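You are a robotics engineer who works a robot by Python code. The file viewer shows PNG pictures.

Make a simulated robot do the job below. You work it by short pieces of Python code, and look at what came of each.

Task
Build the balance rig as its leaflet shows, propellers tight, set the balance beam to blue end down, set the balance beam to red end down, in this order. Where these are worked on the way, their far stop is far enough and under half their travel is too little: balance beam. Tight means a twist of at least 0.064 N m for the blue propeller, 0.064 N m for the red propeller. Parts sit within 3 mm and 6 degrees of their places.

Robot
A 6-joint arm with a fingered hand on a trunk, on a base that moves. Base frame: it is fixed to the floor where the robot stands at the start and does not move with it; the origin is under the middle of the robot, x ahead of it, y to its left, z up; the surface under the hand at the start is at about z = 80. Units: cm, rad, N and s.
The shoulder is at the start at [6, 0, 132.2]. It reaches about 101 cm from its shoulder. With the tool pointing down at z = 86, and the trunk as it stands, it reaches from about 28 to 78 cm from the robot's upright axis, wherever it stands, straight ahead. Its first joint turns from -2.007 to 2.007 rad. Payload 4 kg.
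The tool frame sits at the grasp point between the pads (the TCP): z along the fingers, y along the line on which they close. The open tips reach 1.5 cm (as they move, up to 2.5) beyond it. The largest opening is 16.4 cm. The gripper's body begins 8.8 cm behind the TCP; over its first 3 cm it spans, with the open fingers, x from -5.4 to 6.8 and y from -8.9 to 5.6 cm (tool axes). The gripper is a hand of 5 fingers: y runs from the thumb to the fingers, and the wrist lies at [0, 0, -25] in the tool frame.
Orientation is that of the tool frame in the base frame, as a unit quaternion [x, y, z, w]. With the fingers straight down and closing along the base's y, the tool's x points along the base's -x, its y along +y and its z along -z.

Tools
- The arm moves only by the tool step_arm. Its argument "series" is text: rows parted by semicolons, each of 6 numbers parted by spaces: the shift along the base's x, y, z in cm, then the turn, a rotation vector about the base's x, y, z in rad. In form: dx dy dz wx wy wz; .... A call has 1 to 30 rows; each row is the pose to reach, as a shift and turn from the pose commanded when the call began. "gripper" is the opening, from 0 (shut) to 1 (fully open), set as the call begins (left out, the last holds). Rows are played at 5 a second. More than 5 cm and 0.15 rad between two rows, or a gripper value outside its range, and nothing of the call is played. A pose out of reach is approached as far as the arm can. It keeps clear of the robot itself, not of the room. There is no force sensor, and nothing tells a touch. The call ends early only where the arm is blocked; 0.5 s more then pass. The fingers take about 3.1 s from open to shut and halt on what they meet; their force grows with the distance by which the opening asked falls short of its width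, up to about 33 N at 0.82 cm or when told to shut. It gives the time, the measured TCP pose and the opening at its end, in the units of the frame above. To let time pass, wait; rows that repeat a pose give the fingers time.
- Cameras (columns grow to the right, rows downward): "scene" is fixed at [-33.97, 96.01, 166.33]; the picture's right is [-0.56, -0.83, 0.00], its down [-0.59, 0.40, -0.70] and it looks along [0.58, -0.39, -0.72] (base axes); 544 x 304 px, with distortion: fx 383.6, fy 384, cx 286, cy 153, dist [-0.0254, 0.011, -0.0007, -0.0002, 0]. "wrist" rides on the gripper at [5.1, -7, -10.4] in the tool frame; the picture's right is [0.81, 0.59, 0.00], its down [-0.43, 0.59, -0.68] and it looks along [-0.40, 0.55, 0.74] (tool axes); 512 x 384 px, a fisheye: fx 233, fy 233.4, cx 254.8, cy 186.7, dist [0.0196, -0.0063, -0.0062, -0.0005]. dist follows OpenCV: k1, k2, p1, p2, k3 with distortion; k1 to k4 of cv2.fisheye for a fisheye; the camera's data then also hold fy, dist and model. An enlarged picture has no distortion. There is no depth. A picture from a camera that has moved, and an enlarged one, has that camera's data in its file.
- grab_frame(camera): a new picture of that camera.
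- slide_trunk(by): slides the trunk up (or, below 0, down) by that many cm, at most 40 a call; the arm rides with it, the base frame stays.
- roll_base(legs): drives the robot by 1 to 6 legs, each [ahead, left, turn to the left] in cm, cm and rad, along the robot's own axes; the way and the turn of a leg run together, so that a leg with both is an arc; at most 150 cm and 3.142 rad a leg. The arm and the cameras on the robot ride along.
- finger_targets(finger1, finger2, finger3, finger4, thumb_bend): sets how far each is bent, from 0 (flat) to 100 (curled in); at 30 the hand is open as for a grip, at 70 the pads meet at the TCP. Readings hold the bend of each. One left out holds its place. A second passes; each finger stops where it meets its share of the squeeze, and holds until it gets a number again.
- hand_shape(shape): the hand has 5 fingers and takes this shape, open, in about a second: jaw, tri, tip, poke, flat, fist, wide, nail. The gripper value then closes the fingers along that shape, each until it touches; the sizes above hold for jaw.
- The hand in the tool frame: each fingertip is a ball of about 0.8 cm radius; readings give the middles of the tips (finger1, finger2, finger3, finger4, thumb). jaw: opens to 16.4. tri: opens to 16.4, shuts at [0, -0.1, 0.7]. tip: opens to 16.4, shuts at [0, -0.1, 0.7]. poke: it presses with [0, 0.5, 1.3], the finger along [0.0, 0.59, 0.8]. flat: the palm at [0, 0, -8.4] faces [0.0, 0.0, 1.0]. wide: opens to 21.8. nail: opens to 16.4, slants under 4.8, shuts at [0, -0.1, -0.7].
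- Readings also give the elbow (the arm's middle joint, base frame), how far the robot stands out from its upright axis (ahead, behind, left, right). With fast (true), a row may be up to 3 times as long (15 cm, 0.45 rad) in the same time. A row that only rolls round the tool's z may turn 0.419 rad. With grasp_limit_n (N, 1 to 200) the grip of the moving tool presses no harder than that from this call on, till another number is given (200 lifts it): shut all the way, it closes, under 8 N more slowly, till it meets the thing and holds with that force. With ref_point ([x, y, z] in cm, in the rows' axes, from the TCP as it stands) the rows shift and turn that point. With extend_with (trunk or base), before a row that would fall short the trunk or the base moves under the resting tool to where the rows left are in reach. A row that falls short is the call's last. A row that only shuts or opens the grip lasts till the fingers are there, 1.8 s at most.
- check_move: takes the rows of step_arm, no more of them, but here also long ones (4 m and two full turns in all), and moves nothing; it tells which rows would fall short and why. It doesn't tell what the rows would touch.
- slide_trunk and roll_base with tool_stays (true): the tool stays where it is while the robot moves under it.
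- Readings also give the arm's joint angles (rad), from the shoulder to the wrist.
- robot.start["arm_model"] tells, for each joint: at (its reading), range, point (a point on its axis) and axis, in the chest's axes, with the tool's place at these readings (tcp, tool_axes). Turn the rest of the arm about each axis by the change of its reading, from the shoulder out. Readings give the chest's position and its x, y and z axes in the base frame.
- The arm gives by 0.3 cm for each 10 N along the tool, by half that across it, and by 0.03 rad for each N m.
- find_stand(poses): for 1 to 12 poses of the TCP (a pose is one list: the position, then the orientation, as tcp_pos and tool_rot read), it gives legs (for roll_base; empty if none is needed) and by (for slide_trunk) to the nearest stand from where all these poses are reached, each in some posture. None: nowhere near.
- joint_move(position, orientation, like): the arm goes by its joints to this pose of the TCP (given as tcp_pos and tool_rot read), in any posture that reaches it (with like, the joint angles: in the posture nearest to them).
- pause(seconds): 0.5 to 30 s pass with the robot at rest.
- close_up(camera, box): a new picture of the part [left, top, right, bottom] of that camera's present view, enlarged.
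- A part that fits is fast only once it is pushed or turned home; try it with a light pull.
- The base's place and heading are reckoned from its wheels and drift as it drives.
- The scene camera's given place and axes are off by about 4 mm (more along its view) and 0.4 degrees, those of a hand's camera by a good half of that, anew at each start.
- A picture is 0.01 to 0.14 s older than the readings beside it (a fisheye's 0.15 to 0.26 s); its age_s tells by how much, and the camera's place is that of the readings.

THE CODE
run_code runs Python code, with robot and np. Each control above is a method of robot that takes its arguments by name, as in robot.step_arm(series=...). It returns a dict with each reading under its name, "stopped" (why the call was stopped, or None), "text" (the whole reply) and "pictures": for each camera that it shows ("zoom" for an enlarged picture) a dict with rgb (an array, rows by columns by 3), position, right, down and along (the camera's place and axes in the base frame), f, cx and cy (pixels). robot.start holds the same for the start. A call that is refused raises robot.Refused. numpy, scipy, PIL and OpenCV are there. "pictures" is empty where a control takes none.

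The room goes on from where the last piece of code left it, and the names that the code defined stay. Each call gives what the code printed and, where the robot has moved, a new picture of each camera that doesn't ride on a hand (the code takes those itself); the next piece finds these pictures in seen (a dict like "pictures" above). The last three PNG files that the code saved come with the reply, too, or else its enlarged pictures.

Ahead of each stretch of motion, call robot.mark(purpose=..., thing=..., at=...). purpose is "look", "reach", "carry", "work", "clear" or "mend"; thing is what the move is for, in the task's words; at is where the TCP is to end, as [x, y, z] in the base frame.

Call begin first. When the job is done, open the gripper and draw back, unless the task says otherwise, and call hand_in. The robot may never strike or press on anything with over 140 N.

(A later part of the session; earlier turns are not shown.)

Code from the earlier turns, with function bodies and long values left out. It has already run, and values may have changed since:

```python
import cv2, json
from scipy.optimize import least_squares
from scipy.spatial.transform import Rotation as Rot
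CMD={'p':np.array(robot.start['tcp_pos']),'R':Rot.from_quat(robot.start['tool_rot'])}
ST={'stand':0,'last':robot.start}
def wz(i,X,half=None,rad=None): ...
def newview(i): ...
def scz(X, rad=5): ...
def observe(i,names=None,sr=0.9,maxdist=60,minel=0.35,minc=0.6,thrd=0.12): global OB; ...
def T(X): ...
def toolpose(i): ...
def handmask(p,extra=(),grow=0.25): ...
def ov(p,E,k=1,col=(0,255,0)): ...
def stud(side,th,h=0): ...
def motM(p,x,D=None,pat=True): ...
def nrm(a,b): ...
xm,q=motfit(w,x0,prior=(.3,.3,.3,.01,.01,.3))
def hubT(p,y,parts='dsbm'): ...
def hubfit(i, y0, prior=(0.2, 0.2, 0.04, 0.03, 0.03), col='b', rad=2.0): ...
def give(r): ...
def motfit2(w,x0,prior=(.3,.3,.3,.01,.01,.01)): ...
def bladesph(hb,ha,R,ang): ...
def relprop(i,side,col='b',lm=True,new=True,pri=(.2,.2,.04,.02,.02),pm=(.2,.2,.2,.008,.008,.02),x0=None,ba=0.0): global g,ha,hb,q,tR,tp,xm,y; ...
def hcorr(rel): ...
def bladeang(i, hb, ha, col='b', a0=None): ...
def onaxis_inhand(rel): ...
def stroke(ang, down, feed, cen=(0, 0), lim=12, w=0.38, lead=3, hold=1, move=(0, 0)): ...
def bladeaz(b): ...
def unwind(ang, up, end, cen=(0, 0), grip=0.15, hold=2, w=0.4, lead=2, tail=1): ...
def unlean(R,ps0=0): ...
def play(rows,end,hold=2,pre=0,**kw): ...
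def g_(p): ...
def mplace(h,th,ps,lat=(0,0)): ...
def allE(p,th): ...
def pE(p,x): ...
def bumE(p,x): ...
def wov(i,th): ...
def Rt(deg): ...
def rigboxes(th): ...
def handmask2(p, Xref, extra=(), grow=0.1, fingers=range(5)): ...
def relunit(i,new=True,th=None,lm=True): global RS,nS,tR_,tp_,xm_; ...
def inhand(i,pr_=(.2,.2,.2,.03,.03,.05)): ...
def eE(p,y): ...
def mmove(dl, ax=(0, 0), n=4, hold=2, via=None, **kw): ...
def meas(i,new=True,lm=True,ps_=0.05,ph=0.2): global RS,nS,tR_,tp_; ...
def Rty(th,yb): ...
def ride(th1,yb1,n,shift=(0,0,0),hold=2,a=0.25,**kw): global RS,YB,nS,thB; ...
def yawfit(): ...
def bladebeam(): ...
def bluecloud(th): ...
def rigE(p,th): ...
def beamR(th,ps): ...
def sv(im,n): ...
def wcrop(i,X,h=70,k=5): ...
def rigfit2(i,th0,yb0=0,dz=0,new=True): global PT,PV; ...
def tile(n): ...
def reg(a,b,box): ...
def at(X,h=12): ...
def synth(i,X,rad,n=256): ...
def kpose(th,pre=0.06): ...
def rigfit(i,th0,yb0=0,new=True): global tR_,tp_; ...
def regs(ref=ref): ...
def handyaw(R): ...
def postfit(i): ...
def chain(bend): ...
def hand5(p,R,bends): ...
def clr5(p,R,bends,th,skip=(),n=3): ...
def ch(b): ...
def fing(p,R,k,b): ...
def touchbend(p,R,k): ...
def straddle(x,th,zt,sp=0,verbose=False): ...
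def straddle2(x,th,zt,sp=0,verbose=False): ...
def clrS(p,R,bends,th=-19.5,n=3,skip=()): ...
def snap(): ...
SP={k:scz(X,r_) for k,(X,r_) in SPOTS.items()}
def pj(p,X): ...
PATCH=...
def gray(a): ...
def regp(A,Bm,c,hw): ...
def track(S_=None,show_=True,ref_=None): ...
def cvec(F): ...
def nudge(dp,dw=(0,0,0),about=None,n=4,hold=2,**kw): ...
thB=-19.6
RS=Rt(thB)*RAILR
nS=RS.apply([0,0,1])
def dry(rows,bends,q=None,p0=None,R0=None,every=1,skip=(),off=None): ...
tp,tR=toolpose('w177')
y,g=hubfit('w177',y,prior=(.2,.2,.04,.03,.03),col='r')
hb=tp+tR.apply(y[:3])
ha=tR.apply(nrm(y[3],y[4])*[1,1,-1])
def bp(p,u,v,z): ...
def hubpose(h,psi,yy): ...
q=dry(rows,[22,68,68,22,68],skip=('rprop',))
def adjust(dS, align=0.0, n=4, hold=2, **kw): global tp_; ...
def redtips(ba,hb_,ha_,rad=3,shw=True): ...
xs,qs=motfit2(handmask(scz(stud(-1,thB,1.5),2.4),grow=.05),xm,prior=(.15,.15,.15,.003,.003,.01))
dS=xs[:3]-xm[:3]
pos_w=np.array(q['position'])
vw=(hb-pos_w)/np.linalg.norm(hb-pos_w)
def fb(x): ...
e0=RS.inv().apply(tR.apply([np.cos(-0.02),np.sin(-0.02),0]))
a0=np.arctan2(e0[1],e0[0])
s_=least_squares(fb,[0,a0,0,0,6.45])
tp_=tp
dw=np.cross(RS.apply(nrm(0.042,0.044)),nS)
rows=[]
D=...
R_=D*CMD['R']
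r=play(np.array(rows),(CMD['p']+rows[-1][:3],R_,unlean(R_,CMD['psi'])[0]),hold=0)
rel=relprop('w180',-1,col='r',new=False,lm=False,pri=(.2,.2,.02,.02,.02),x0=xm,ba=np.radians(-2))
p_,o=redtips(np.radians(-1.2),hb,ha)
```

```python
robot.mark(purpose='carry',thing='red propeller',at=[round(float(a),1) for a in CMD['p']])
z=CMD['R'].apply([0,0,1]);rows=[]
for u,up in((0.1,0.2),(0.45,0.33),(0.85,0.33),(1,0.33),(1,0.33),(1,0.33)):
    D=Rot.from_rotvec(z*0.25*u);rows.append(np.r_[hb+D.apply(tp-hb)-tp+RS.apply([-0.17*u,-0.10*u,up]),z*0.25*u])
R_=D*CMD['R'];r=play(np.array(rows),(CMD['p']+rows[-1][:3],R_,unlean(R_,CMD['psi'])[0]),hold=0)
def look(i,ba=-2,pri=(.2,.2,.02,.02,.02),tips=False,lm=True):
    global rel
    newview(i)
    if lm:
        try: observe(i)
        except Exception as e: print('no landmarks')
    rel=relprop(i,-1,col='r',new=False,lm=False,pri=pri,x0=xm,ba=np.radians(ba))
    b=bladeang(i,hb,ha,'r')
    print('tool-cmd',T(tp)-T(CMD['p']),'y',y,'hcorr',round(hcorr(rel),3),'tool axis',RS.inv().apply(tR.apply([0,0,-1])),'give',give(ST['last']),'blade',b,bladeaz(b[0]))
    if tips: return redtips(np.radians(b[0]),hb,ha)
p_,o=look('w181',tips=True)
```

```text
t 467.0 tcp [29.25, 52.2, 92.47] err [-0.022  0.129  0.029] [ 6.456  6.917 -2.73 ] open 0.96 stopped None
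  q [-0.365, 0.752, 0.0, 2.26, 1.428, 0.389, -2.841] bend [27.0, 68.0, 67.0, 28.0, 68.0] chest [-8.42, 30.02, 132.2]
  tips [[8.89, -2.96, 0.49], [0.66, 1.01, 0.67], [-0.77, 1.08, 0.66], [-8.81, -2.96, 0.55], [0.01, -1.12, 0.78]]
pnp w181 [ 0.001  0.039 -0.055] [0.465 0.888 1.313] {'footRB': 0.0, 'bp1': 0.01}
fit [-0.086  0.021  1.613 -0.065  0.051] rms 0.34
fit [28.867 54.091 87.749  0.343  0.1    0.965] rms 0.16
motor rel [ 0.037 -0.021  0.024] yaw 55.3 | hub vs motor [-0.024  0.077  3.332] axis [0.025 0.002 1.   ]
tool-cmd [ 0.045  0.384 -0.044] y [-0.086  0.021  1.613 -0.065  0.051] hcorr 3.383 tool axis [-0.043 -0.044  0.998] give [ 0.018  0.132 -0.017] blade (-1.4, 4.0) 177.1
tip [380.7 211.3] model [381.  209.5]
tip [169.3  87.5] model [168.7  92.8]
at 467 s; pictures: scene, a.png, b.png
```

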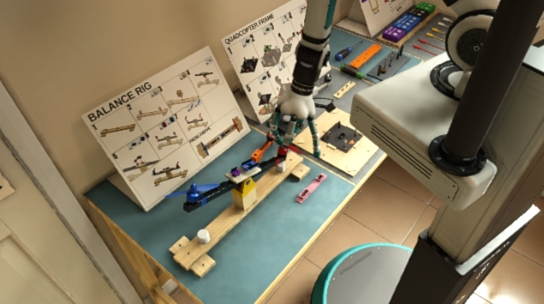

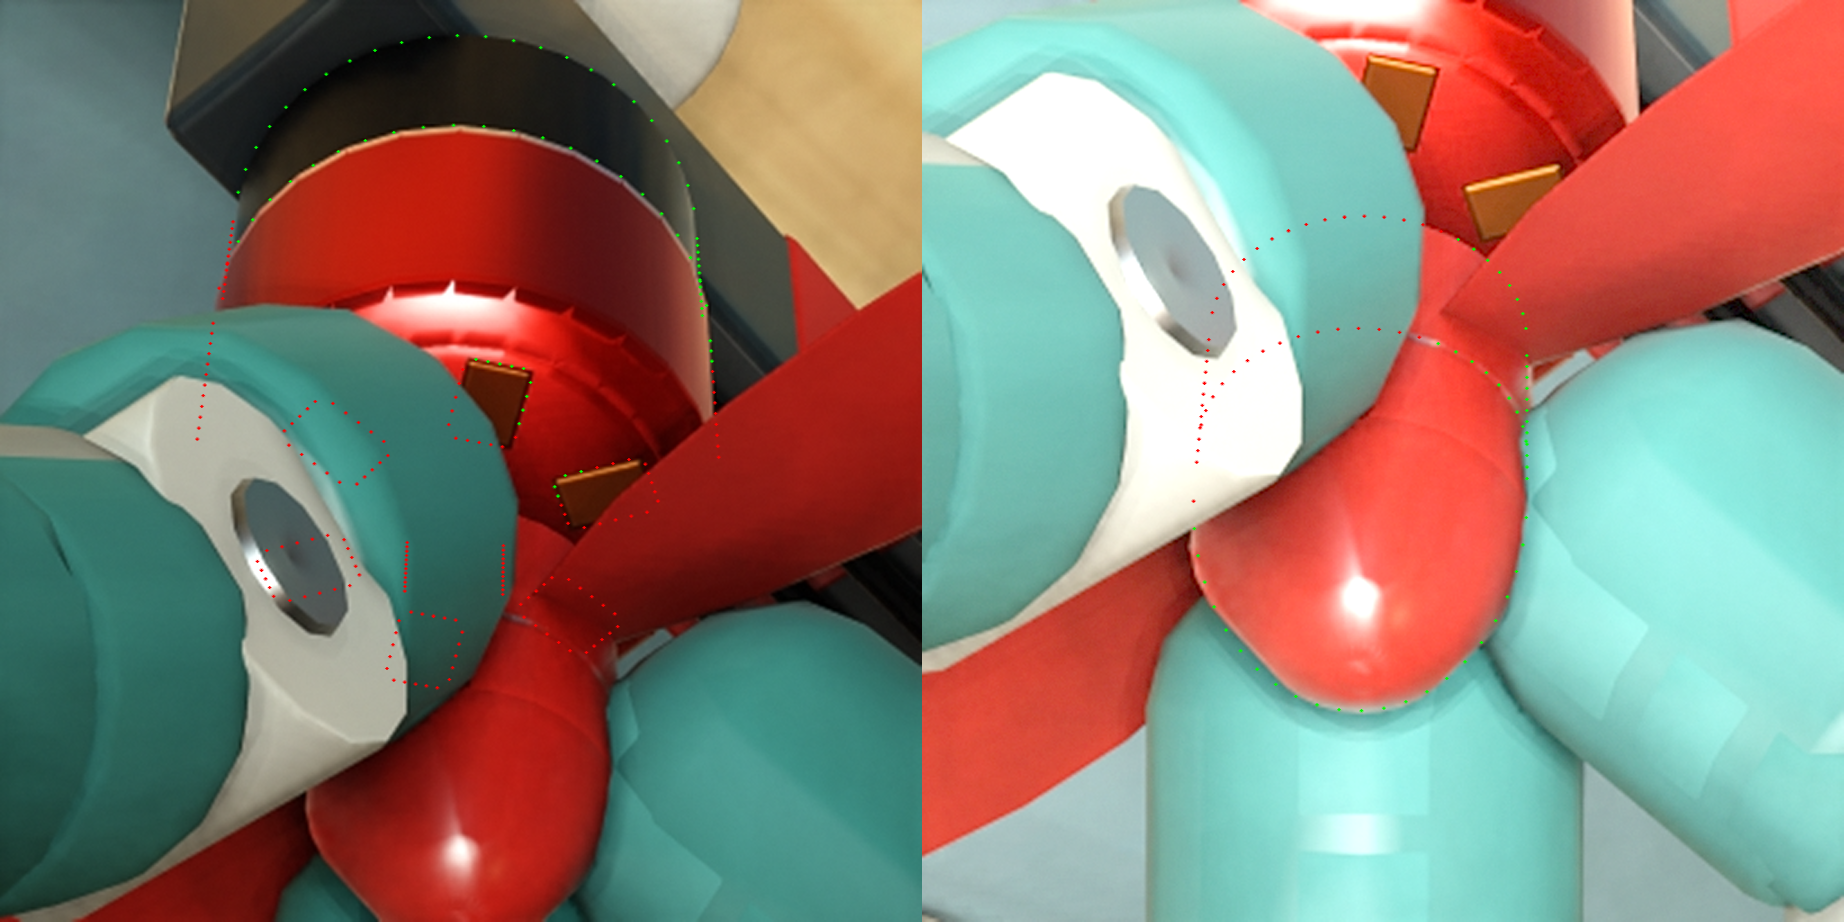

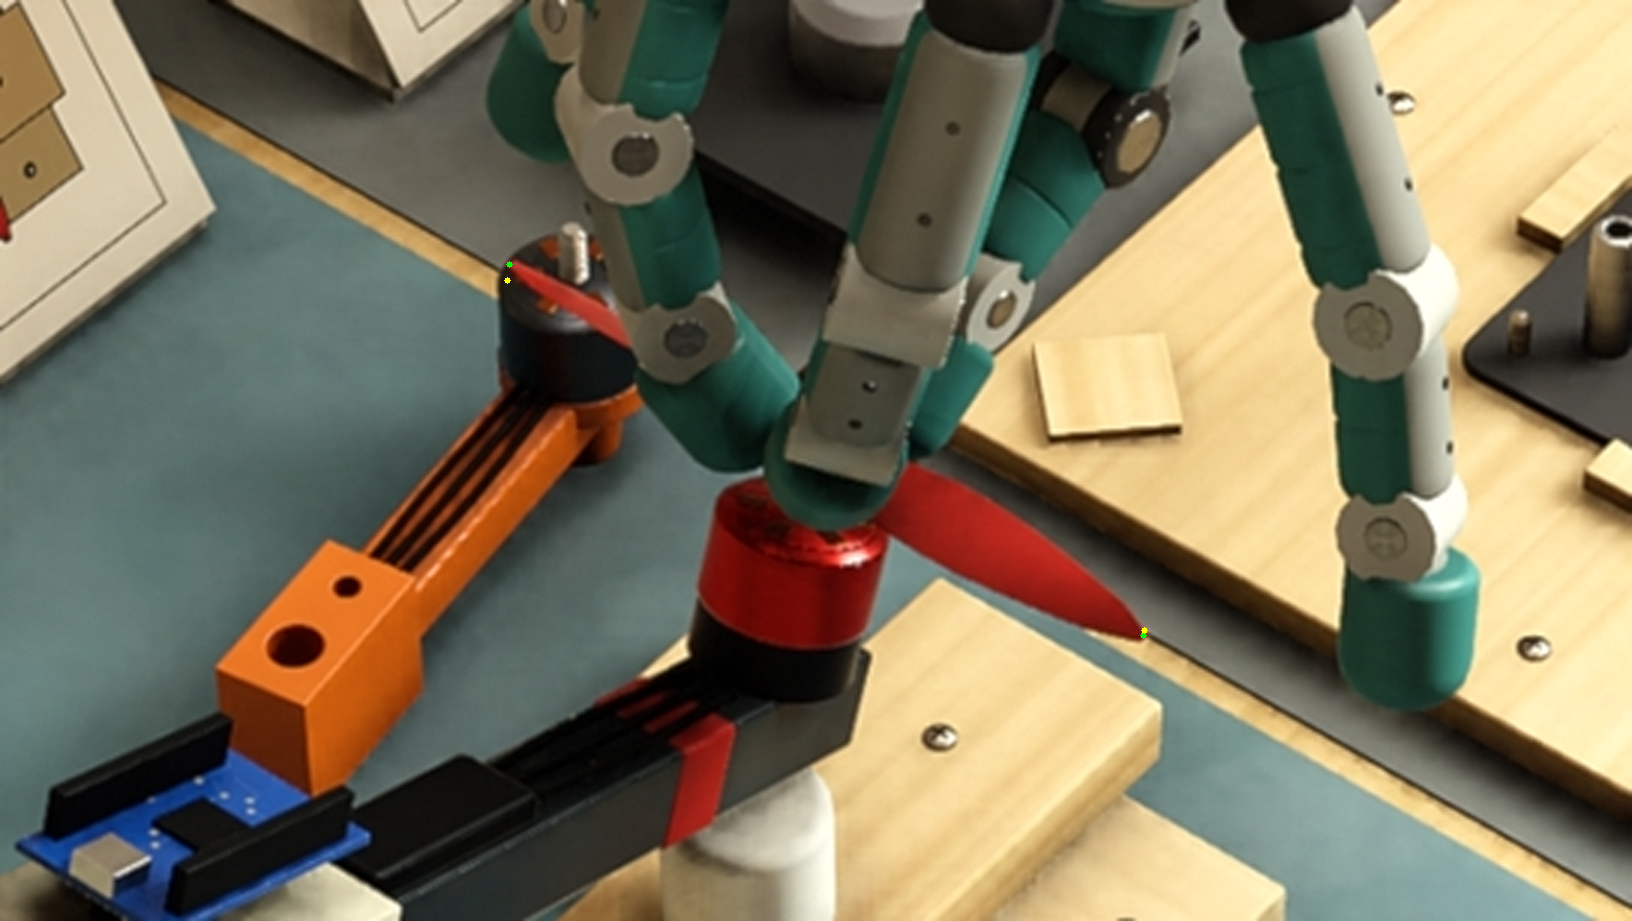

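```python
r=adjust([0.02,-0.05,-0.48],n=3,hold=2)
p_,o=look('w182',tips=True)
```

```text
t 468.5 tcp [29.27, 52.14, 92.05] err [ 0.013 -0.045  0.078] [ 4.075 10.211  0.002] open 0.99 stopped None
  q [-0.368, 0.763, 0.0, 2.257, 1.445, 0.386, -2.855] bend [27.0, 68.0, 67.0, 27.0, 68.0] chest [-8.39, 30.01, 132.2]
  tips [[8.89, -2.96, 0.49], [0.66, 1.01, 0.67], [-0.93, 1.08, 0.56], [-8.95, -2.93, 0.55], [-0.01, -1.13, 0.52]]
pnp w182 [ 0.036  0.057 -0.034] [ 2.024  0.236 -0.29 ] {'footRB': 0.01, 'bp1': 0.01}
fit [-0.101  0.03   1.613 -0.069  0.049] rms 0.34
fit [28.825 54.06  87.826  0.34   0.099  0.963] rms 0.15
motor rel [-0.012 -0.011  0.102] yaw 55.2 | hub vs motor [0.02  0.013 2.934] axis [ 0.029 -0.     1.   ]
tool-cmd [0.006 0.319 0.103] y [-0.101  0.03   1.613 -0.069  0.049] hcorr 2.962 tool axis [-0.043 -0.044  0.998] give [-0.001 -0.019  0.089] blade (-1.2, 4.0) 177.0
tip [380.2 214.3] model [380.1 214.6]
tip [167.8  94.9] model [168.3  98.9]
at 468 s; pictures: scene, a.png, b.png
```

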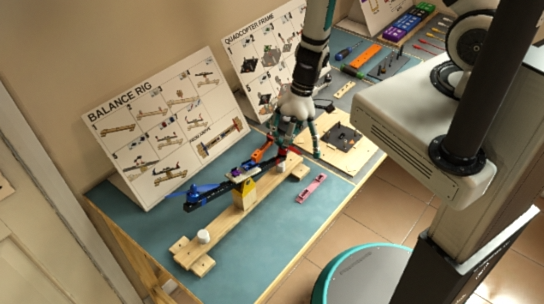

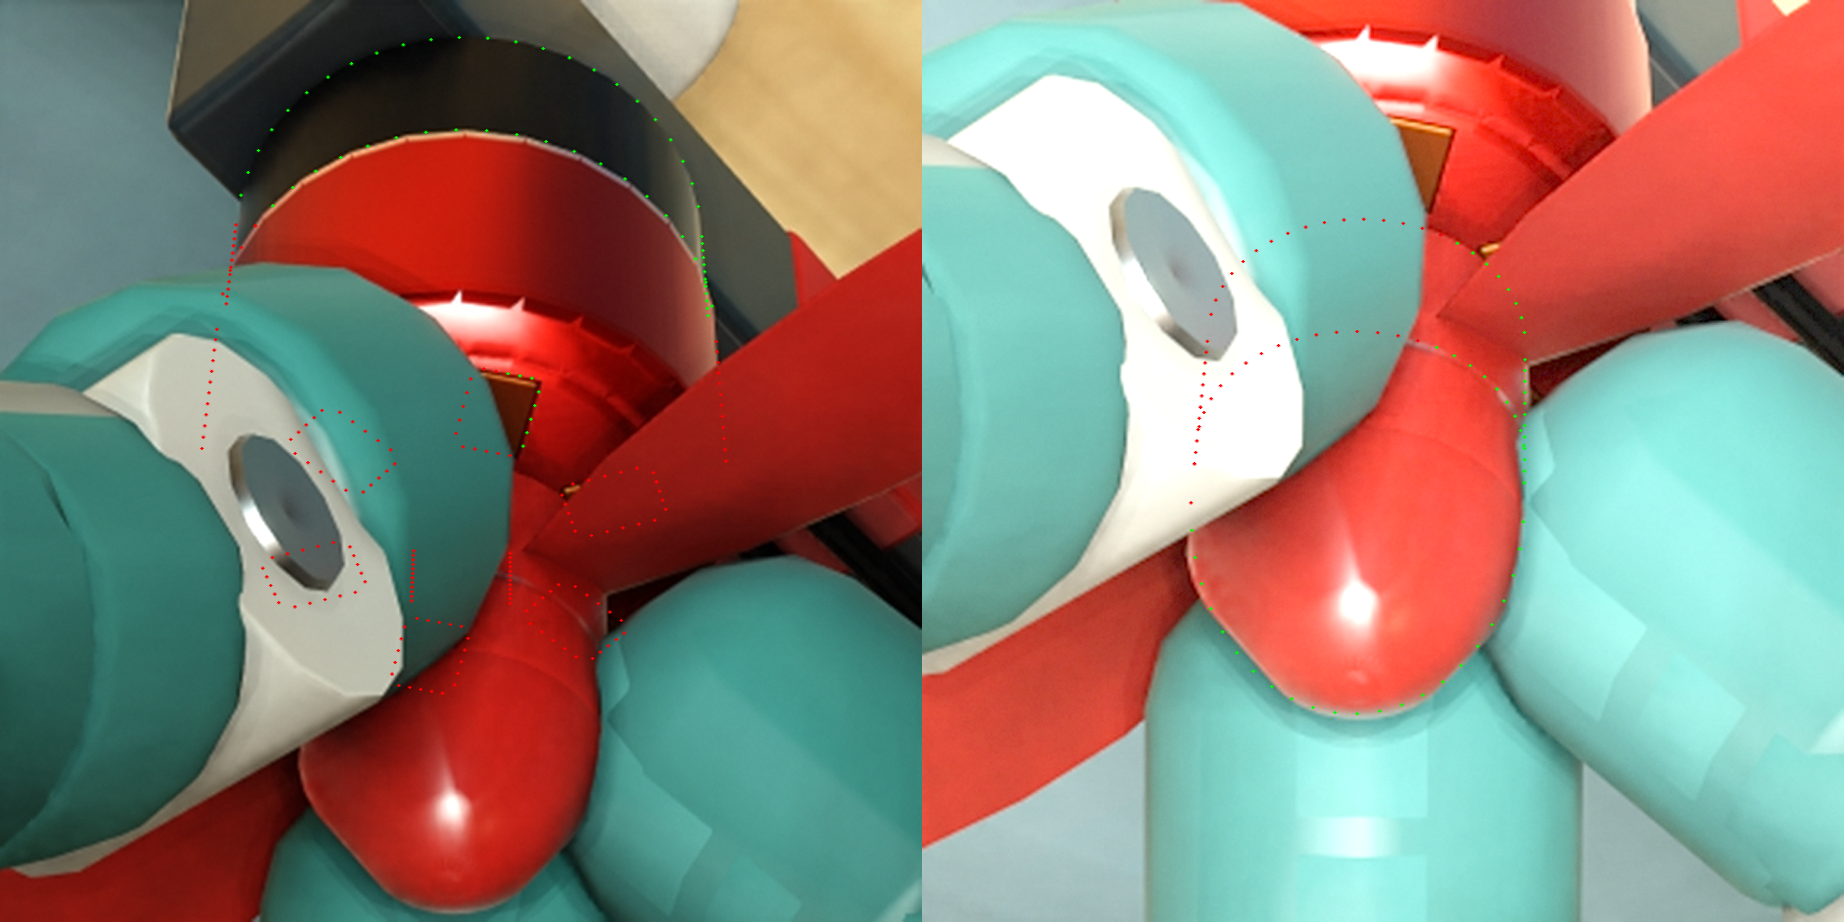

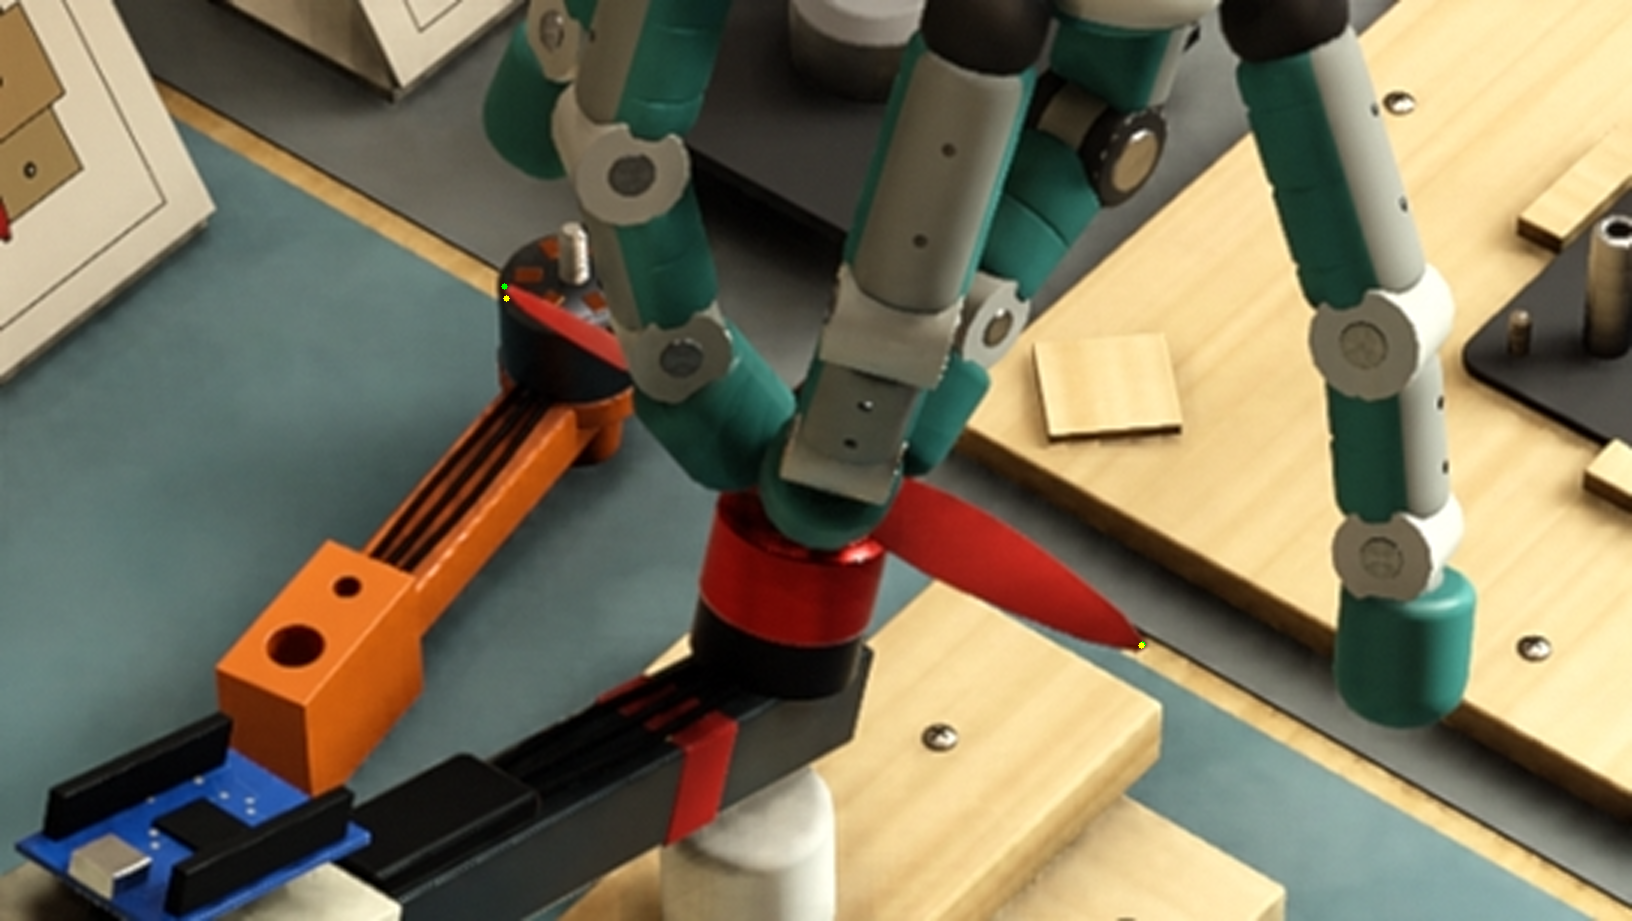

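```python
robot.mark(purpose='work',thing='red propeller',at=[round(float(a),1) for a in CMD['p']])
a_=tR.apply([0,0,-1]);dw=np.cross(a_,nS)
tgt=xm[:3]+nS*(2.95+1.85);dp=tgt-tp;print(RS.inv().apply(dp))
rows=np.array([np.r_[dp*u,dw*u] for u in (0,0,0.2,0.6,0.9,1,1,1)])
R_=Rot.from_rotvec(dw)*CMD['R'];r=play(rows,(CMD['p']+dp,R_,unlean(R_,CMD['psi'])[0]),hold=0,gripper=0.15)
y=np.array([0,0,1.85,0,0.]);p_,o=look('w183',pri=(.2,.2,.15,.02,.02),tips=True)
```

```text
[0.152 0.08  0.261]
t 471.0 tcp [29.41, 52.16, 92.32] err [ 0.005 -0.06   0.075] [ 6.701  7.687 -3.254] open 2.63 stopped None
  q [-0.393, 0.752, 0.0, 2.231, 1.232, 0.363, -2.62] bend [0.0, 64.0, 64.0, 0.0, 63.0] chest [-8.42, 30.02, 132.2]
  tips [[11.29, -3.68, -1.07], [1.34, 1.8, 0.61], [-1.22, 1.71, 0.62], [-10.99, -3.6, -0.87], [-0.02, -2.06, 0.56]]
pnp w183 [-0.066  0.04  -0.04 ] [0.99  2.851 1.39 ] {'footRB': 0.0, 'bp1': 0.0}
fit [-0.016 -0.058  1.719 -0.007  0.001] rms 0.46
fit [28.862 54.045 87.814  0.342  0.102  0.962] rms 0.13
motor rel [ 0.019 -0.038  0.1  ] yaw 55.1 | hub vs motor [-0.025 -0.072  3.051] axis [ 0.007 -0.001  1.   ]
tool-cmd [0.    0.289 0.059] y [-0.016 -0.058  1.719 -0.007  0.001] hcorr 2.953 tool axis [-0.    -0.001  1.   ] give [-0.014 -0.03   0.091] blade (-2.8, 4.0) 178.6
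tip [379.9 215.2] model [384.3 213.7]
tip [167.2  96. ] model [168.4  94.6]
at 471 s; pictures: scene, a.png, b.png
```

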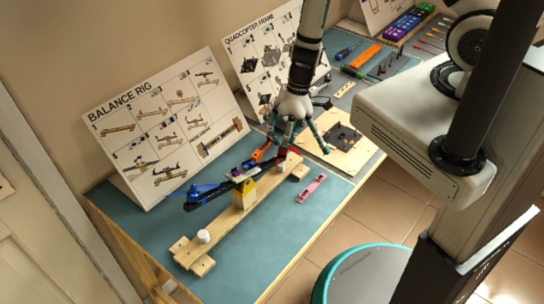

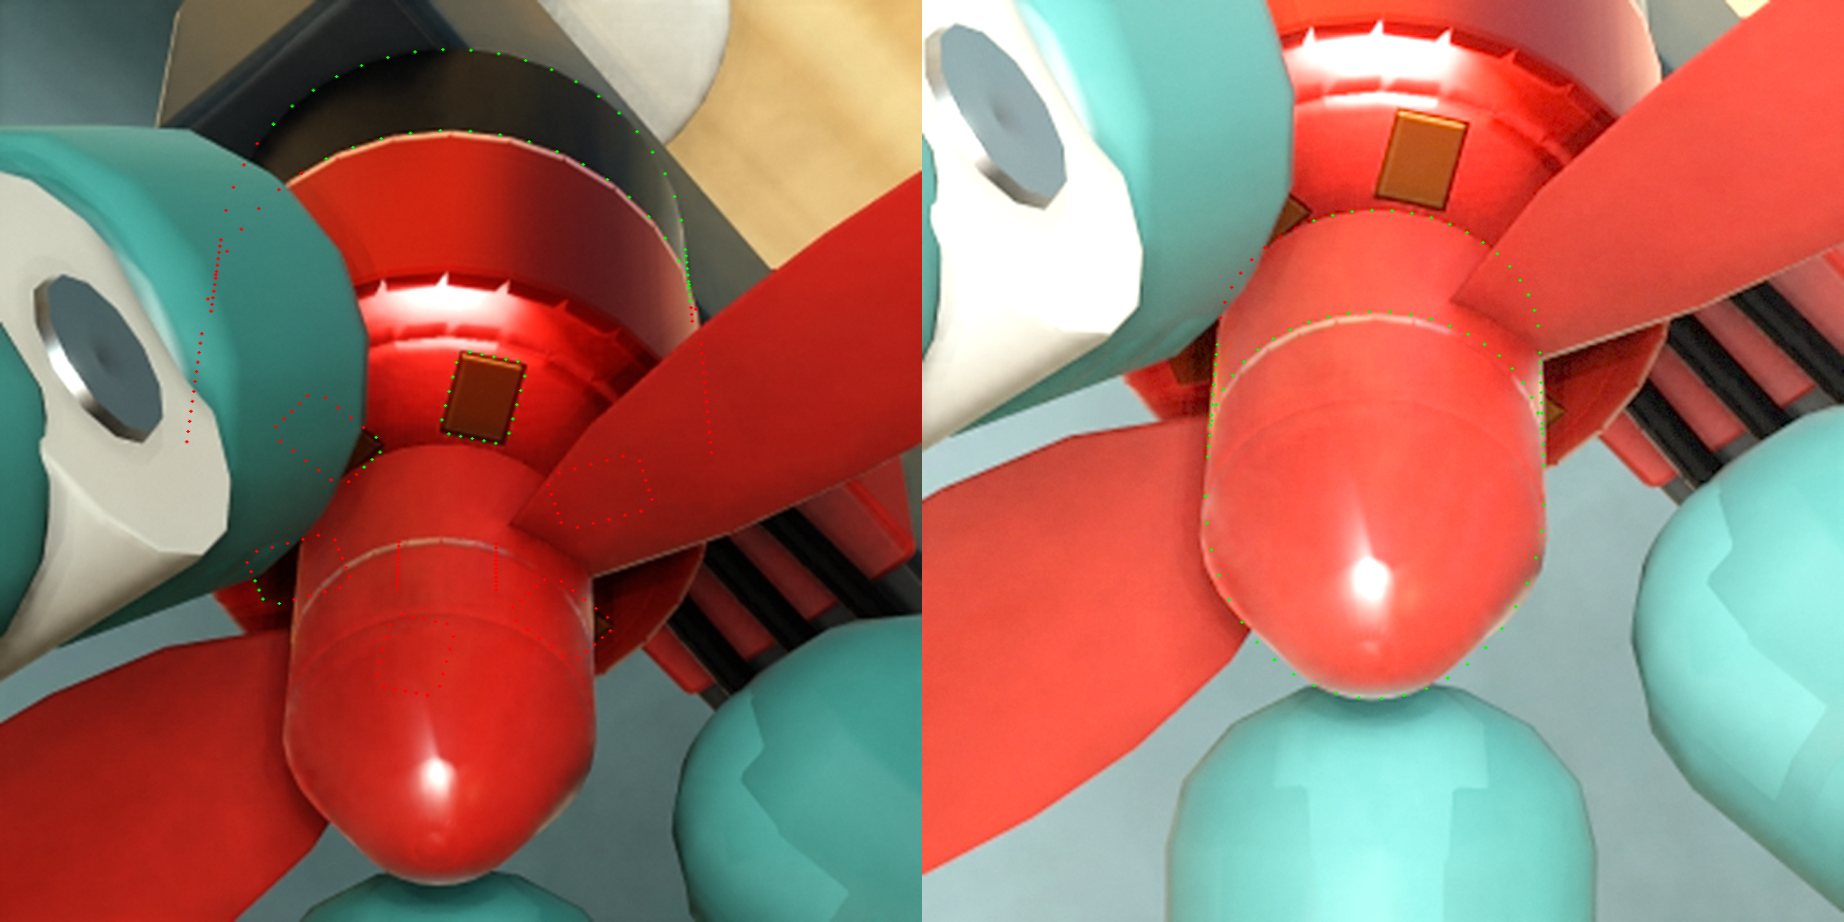

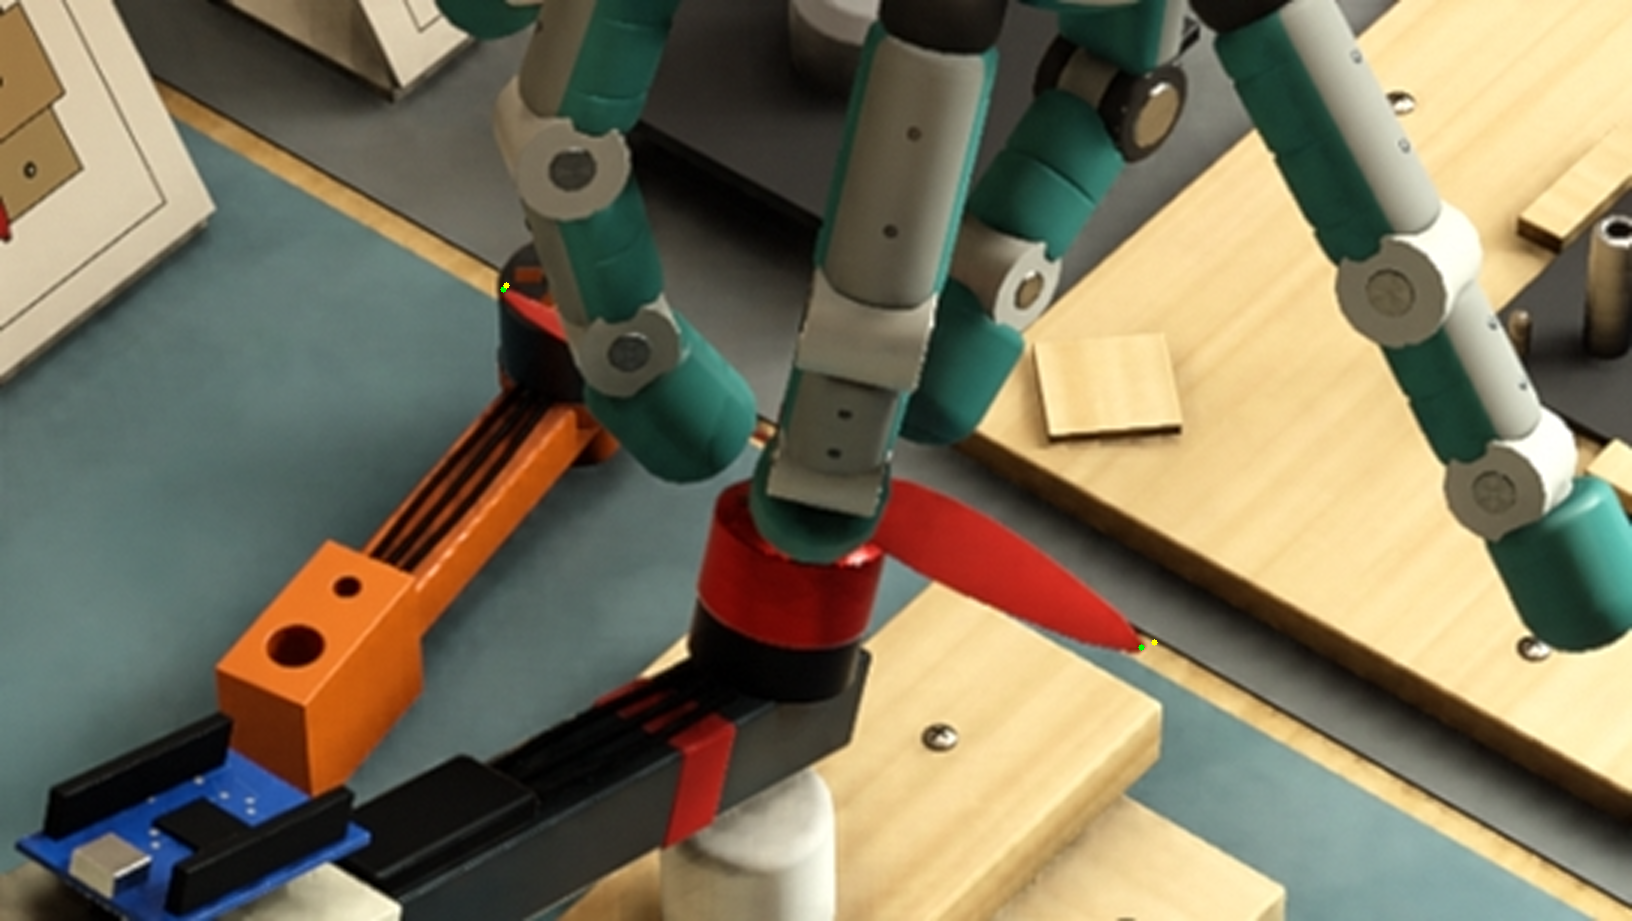

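```python
SREF2=snap();x=track(SREF2)
HL=[(0,o,bladeaz(-2.0))]
r=stroke(5.5,0.05,0.18,lim=12,move=(-0.04,-0.01))
p_,o=look('w184',pri=(.2,.2,.1,.02,.02),tips=True)
x=track()
```

```text
px [([7.3, 4.2], 1.0), ([7.9, 5.2], 0.99), ([-4.9, -4.0], 0.56), ([1.6, 0.0], 1.0), ([-0.4, -0.5], 0.51)]
df,dl,dz [-0.008  0.008  0.   ] tilt f,l [ 0.25 -0.02] yaw 1.27 dth 0.29 res 1.8
t 476.2 tcp [29.48, 52.33, 92.03] err [0.056 0.037 0.006] [-0.649 14.298 -3.972] open 1.22 stopped None
  q [-0.396, 0.761, 0.0, 2.22, 1.21, 0.361, 2.908] bend [27.0, 68.0, 68.0, 21.0, 67.0] chest [-8.46, 30.02, 132.2]
give [ 0.064  0.019 -0.   ] [[8.96, -2.87, 0.54], [0.82, 1.0, 0.59], [-0.83, 1.03, 0.66], [-9.49, -3.11, 0.37], [0.06, -1.28, 0.54]]
pnp w184 [-0.083  0.205  0.182] [9.724 0.788 4.444] {'oh1': 0.02, 'oh2': 0.02}
fit [-0.073 -0.053  1.677 -0.018 -0.007] rms 0.3
fit [28.937 53.902 87.981  0.337  0.1    0.95 ] rms 0.2
motor rel [ 0.046 -0.133  0.31 ] yaw 54.4 | hub vs motor [-0.107  0.293  2.867] axis [0.019 0.003 1.   ]
tool-cmd [-0.173  0.417  0.331] y [-0.073 -0.053  1.677 -0.018 -0.007] hcorr 3.278 tool axis [ 0.002 -0.004  1.   ] give [ 0.064  0.019 -0.   ] blade (-4.0, 4.0) 44.7
tip [400.1 171.5] model [404.3 166.6]
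tip [138.  142.2] model [134.1 141.4]
px [([8.0, 3.0], 1.0), ([8.3, 4.1], 0.98), ([27.0, -27.9], 0.56), ([1.7, 0.0], 1.0), ([0.0, -0.9], 0.51)]
df,dl,dz [-0.192 -0.015 -0.048] tilt f,l [ 3.98 -0.53] yaw -1.98 dth 6.78 res 15.5
at 476 s; pictures: scene, a.png, b.png
```

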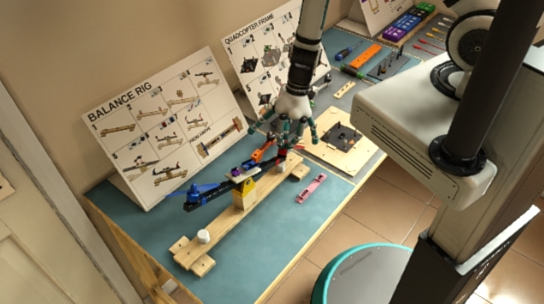

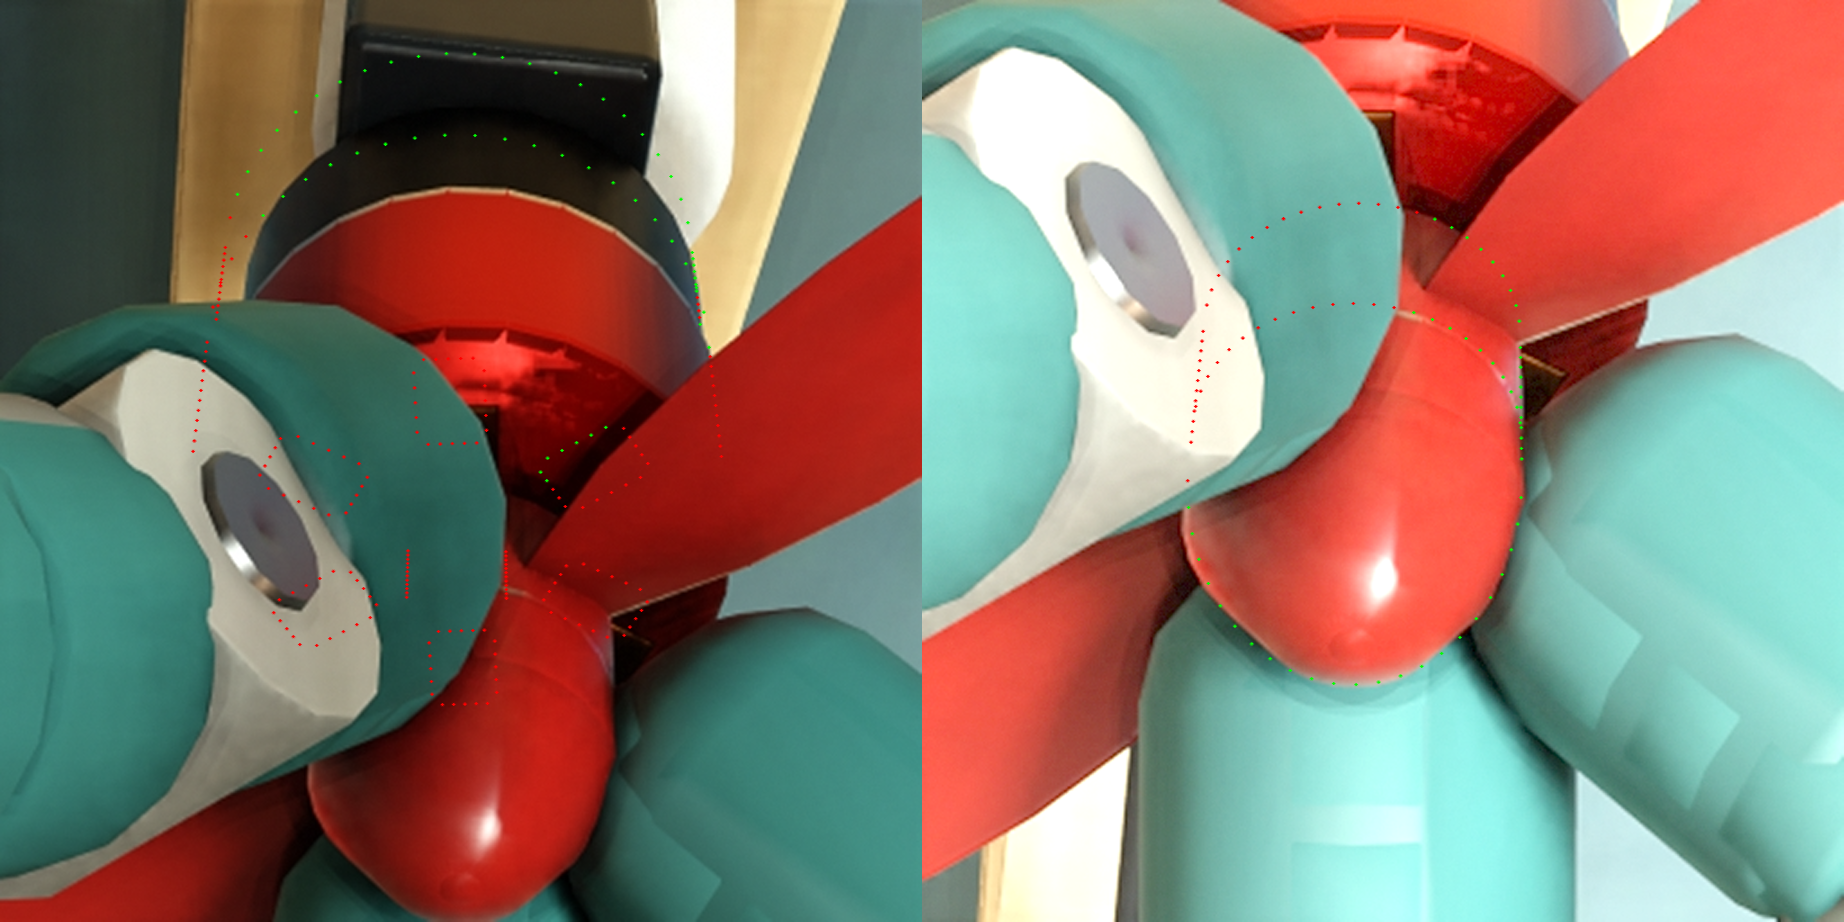

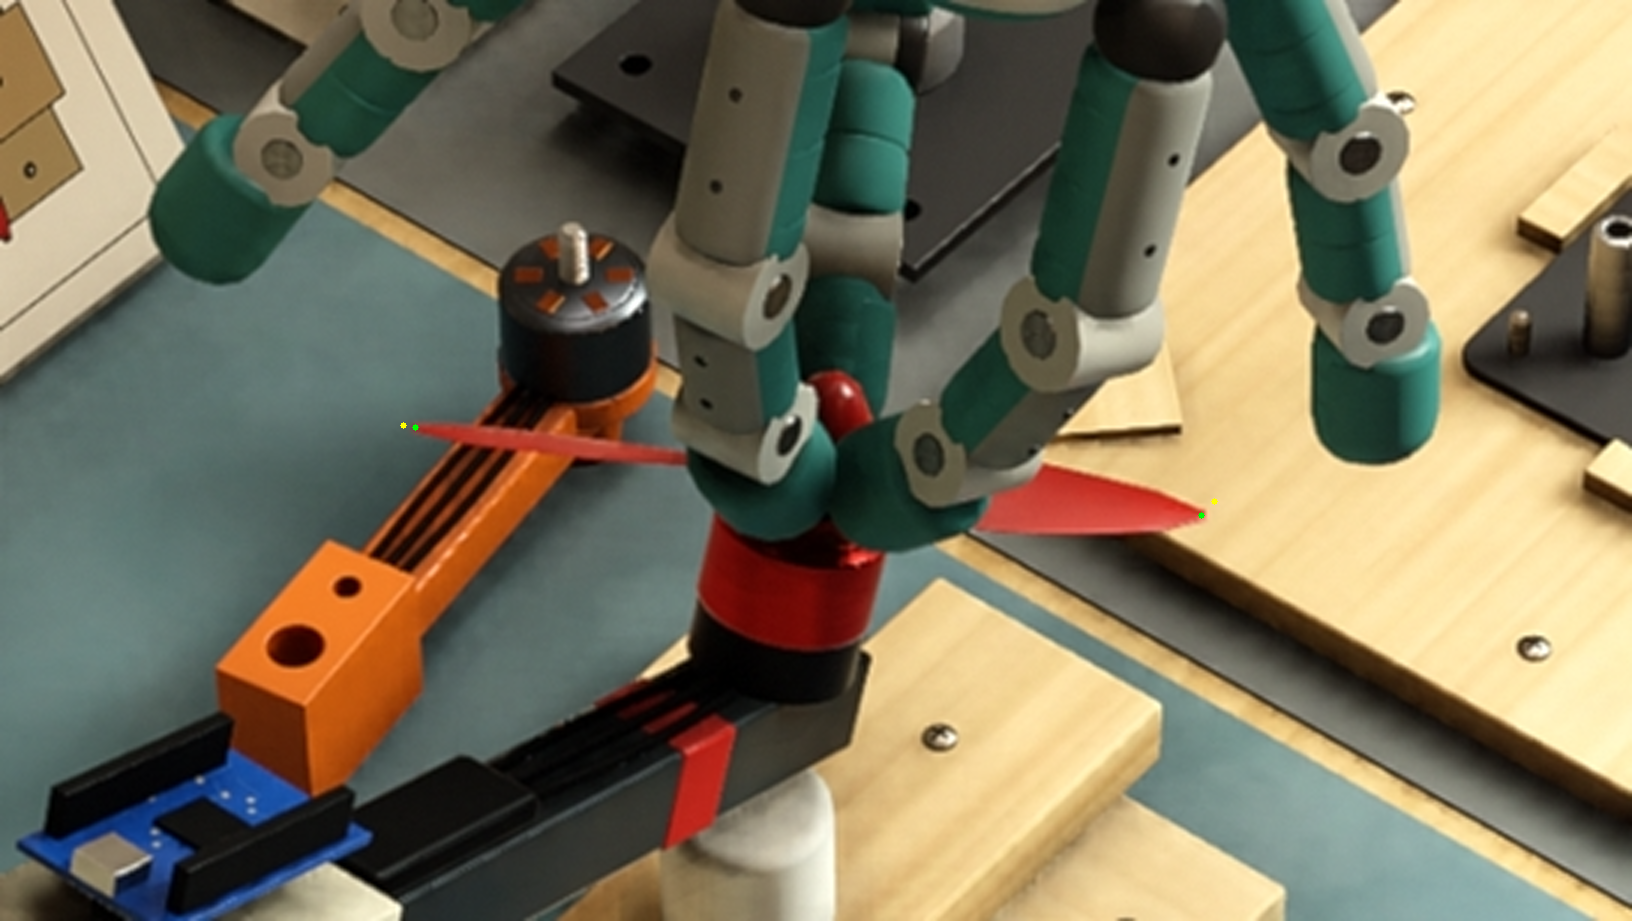

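```python
def look2(i,h0,ba=-2,pri=(.2,.2,.1,.02,.02),new=True,tips=False):
    # no landmarks: the motor's first guess lies on the hub's axis
    global rel,tp,tR,y,g,hb,ha,xm,q
    if new: newview(i)
    ST['wv']=i;tp,tR=toolpose(i);y,g=hubfit(i,y,prior=pri,col='r');hb=tp+tR.apply(y[:3]);ha=tR.apply(nrm(y[3],y[4])*[1,1,-1])
    b=bladeang(i,hb,ha,'r');x0=XMR.copy();x0[:3]=hb-nS*h0
    w=handmask(wz(i,x0[:3]+nS*2.2,rad=2.4),extra=[np.r_[hb+ha*h,0.8] for h in (0.35,0.7,1,1.5)]+bladesph(hb,ha,tR,np.radians(b[0])),grow=.03)
    xm,q=motfit2(w,x0,prior=(.15,.15,.15,.008,.008,.02));rel=RS.inv().apply(hb-xm[:3])
    print('rel',rel,'hcorr',round(hcorr(rel),3),'y',y,'on axis in hand',onaxis_inhand(rel),'blade',b,bladeaz(b[0]),'motor yaw',np.degrees(xm[5]).round(1),'tool axis',RS.inv().apply(tR.apply([0,0,-1])))
    sv(np.hstack([ov(q,motM(q,xm),1.8),ov(g,hubT(g,y),1.8)]),'a.png')
    if tips: return redtips(np.radians(b[0]),hb,ha)
XMR=np.r_[0,0,0,0.341,0.102,0.962]
look2('w184',2.97,new=False)
def beamstate():
    S_=snap();o=[regp(gray(SREF2[k]),gray(S_[k]),pj(SP[k],X),hw) for k,X,hw,_ in PATCH[:2]+PATCH[3:4]]
    print('blue end / foot px',[(d.round(1).tolist(),round(c,2)) for d,c in o])
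beamstate()
```

```text
fit [-0.065 -0.06   1.661 -0.02  -0.011] rms 0.29
fit [28.735 54.233 87.999  0.342  0.103  0.962] rms 0.09
rel [-0.018 -0.079  2.992] hcorr 2.885 y [-0.065 -0.06   1.661 -0.02  -0.011] on axis in hand [-0.085 -0.033  1.768] blade (-4.0, 4.0) 44.7 motor yaw 55.1 tool axis [ 0.002 -0.004  1.   ]
blue end / foot px [([0.6, -1.2], 1.0), ([0.5, -1.2], 1.0), ([0.1, -0.1], 1.0)]
at 476 s; pictures: a.png
```

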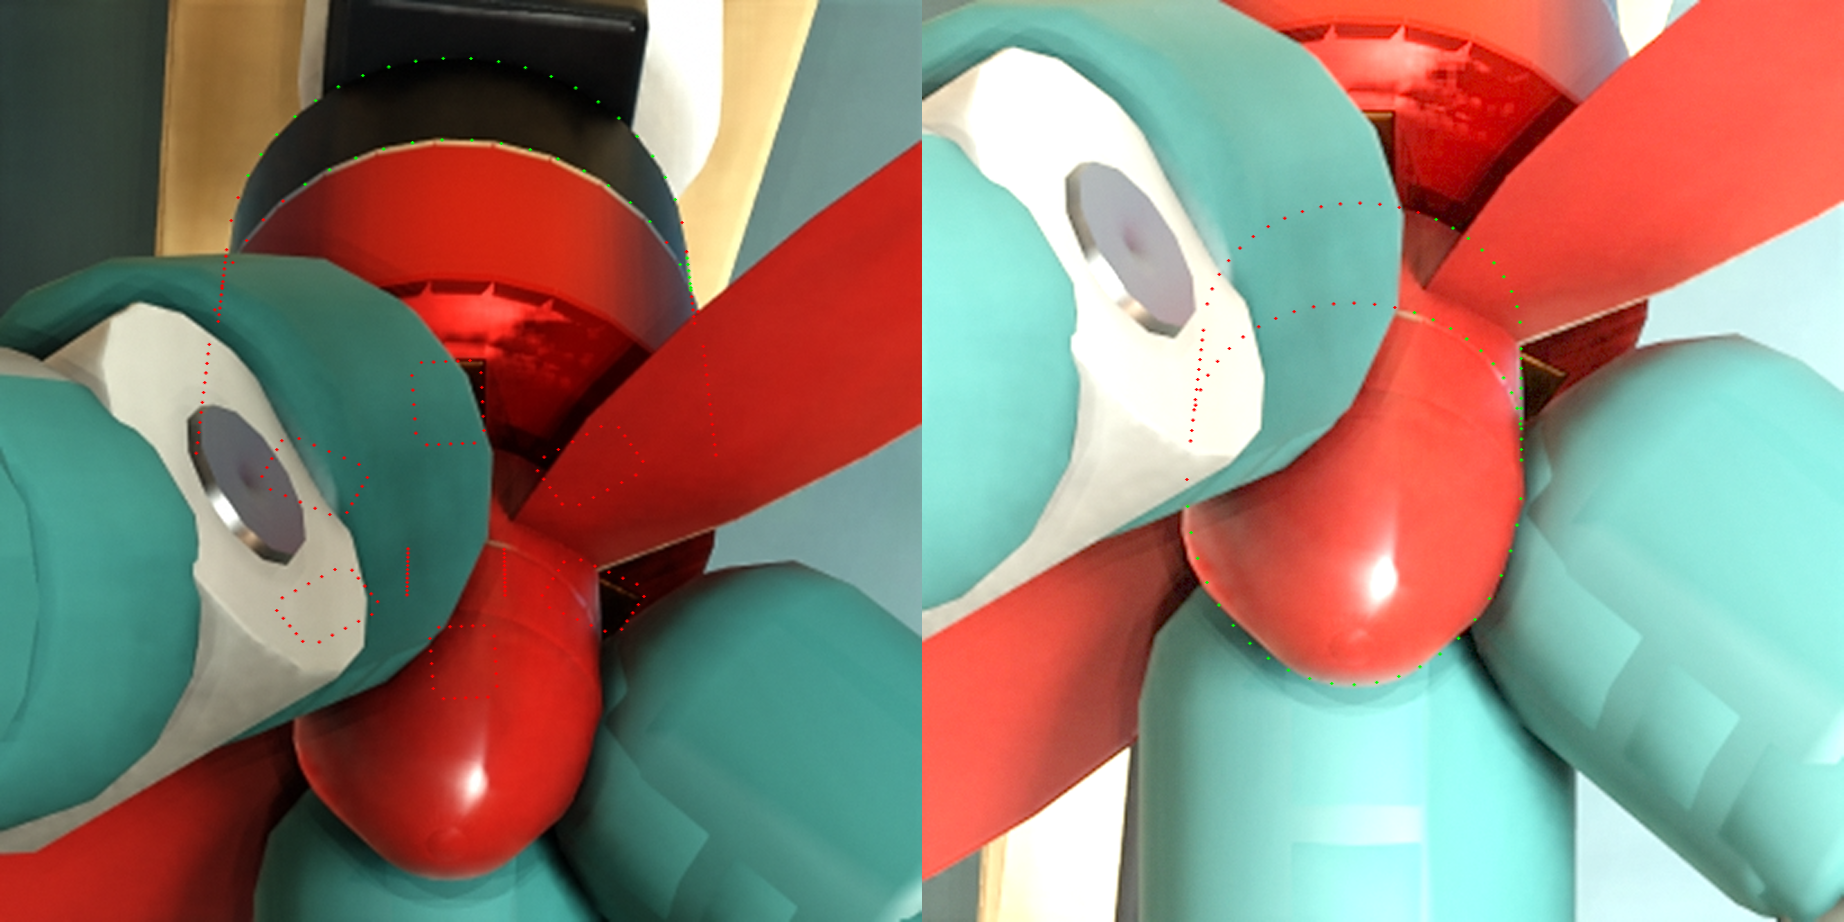

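```python
robot.mark(purpose='work',thing='red propeller',at=[round(float(a),1) for a in CMD['p']])
AZ=[44.7]
r=unwind(5.85,1.15,0.62,hold=1)
y=np.array([-0.06,-0.02,2.38,0,0.]);look2('w185',2.885,pri=(.2,.2,.15,.02,.02));beamstate()
```

```text
t 482.1 tcp [29.56, 52.09, 92.6] err [ 0.076 -0.008 -0.009] [ 5.071 12.348  0.403] open 2.51 stopped None
  q [-0.387, 0.745, 0.0, 2.229, 1.194, 0.37, -2.939] bend [0.0, 64.0, 64.0, 9.0, 64.0] chest [-8.43, 30.02, 132.2]
give [ 0.07  -0.032  0.002] [[11.17, -3.58, -1.08], [1.25, 1.66, 0.68], [-1.21, 1.59, 0.68], [-10.71, -3.46, -0.48], [-0.01, -1.96, 0.68]]
fit [-0.064 -0.028  2.135 -0.008 -0.003] rms 0.41
fit [29.08  53.974 87.702  0.342  0.103  0.962] rms 0.14
rel [-0.044 -0.073  3.021] hcorr 2.901 y [-0.064 -0.028  2.135 -0.008 -0.003] on axis in hand [-0.098 -0.006  2.256] blade (-29.6, 4.0) 45.4 motor yaw 55.1 tool axis [0.002 0.    1.   ]
blue end / foot px [([0.1, -0.1], 1.0), ([0.1, -0.2], 1.0), ([0.1, -0.0], 1.0)]
at 482 s; pictures: scene, a.png
```

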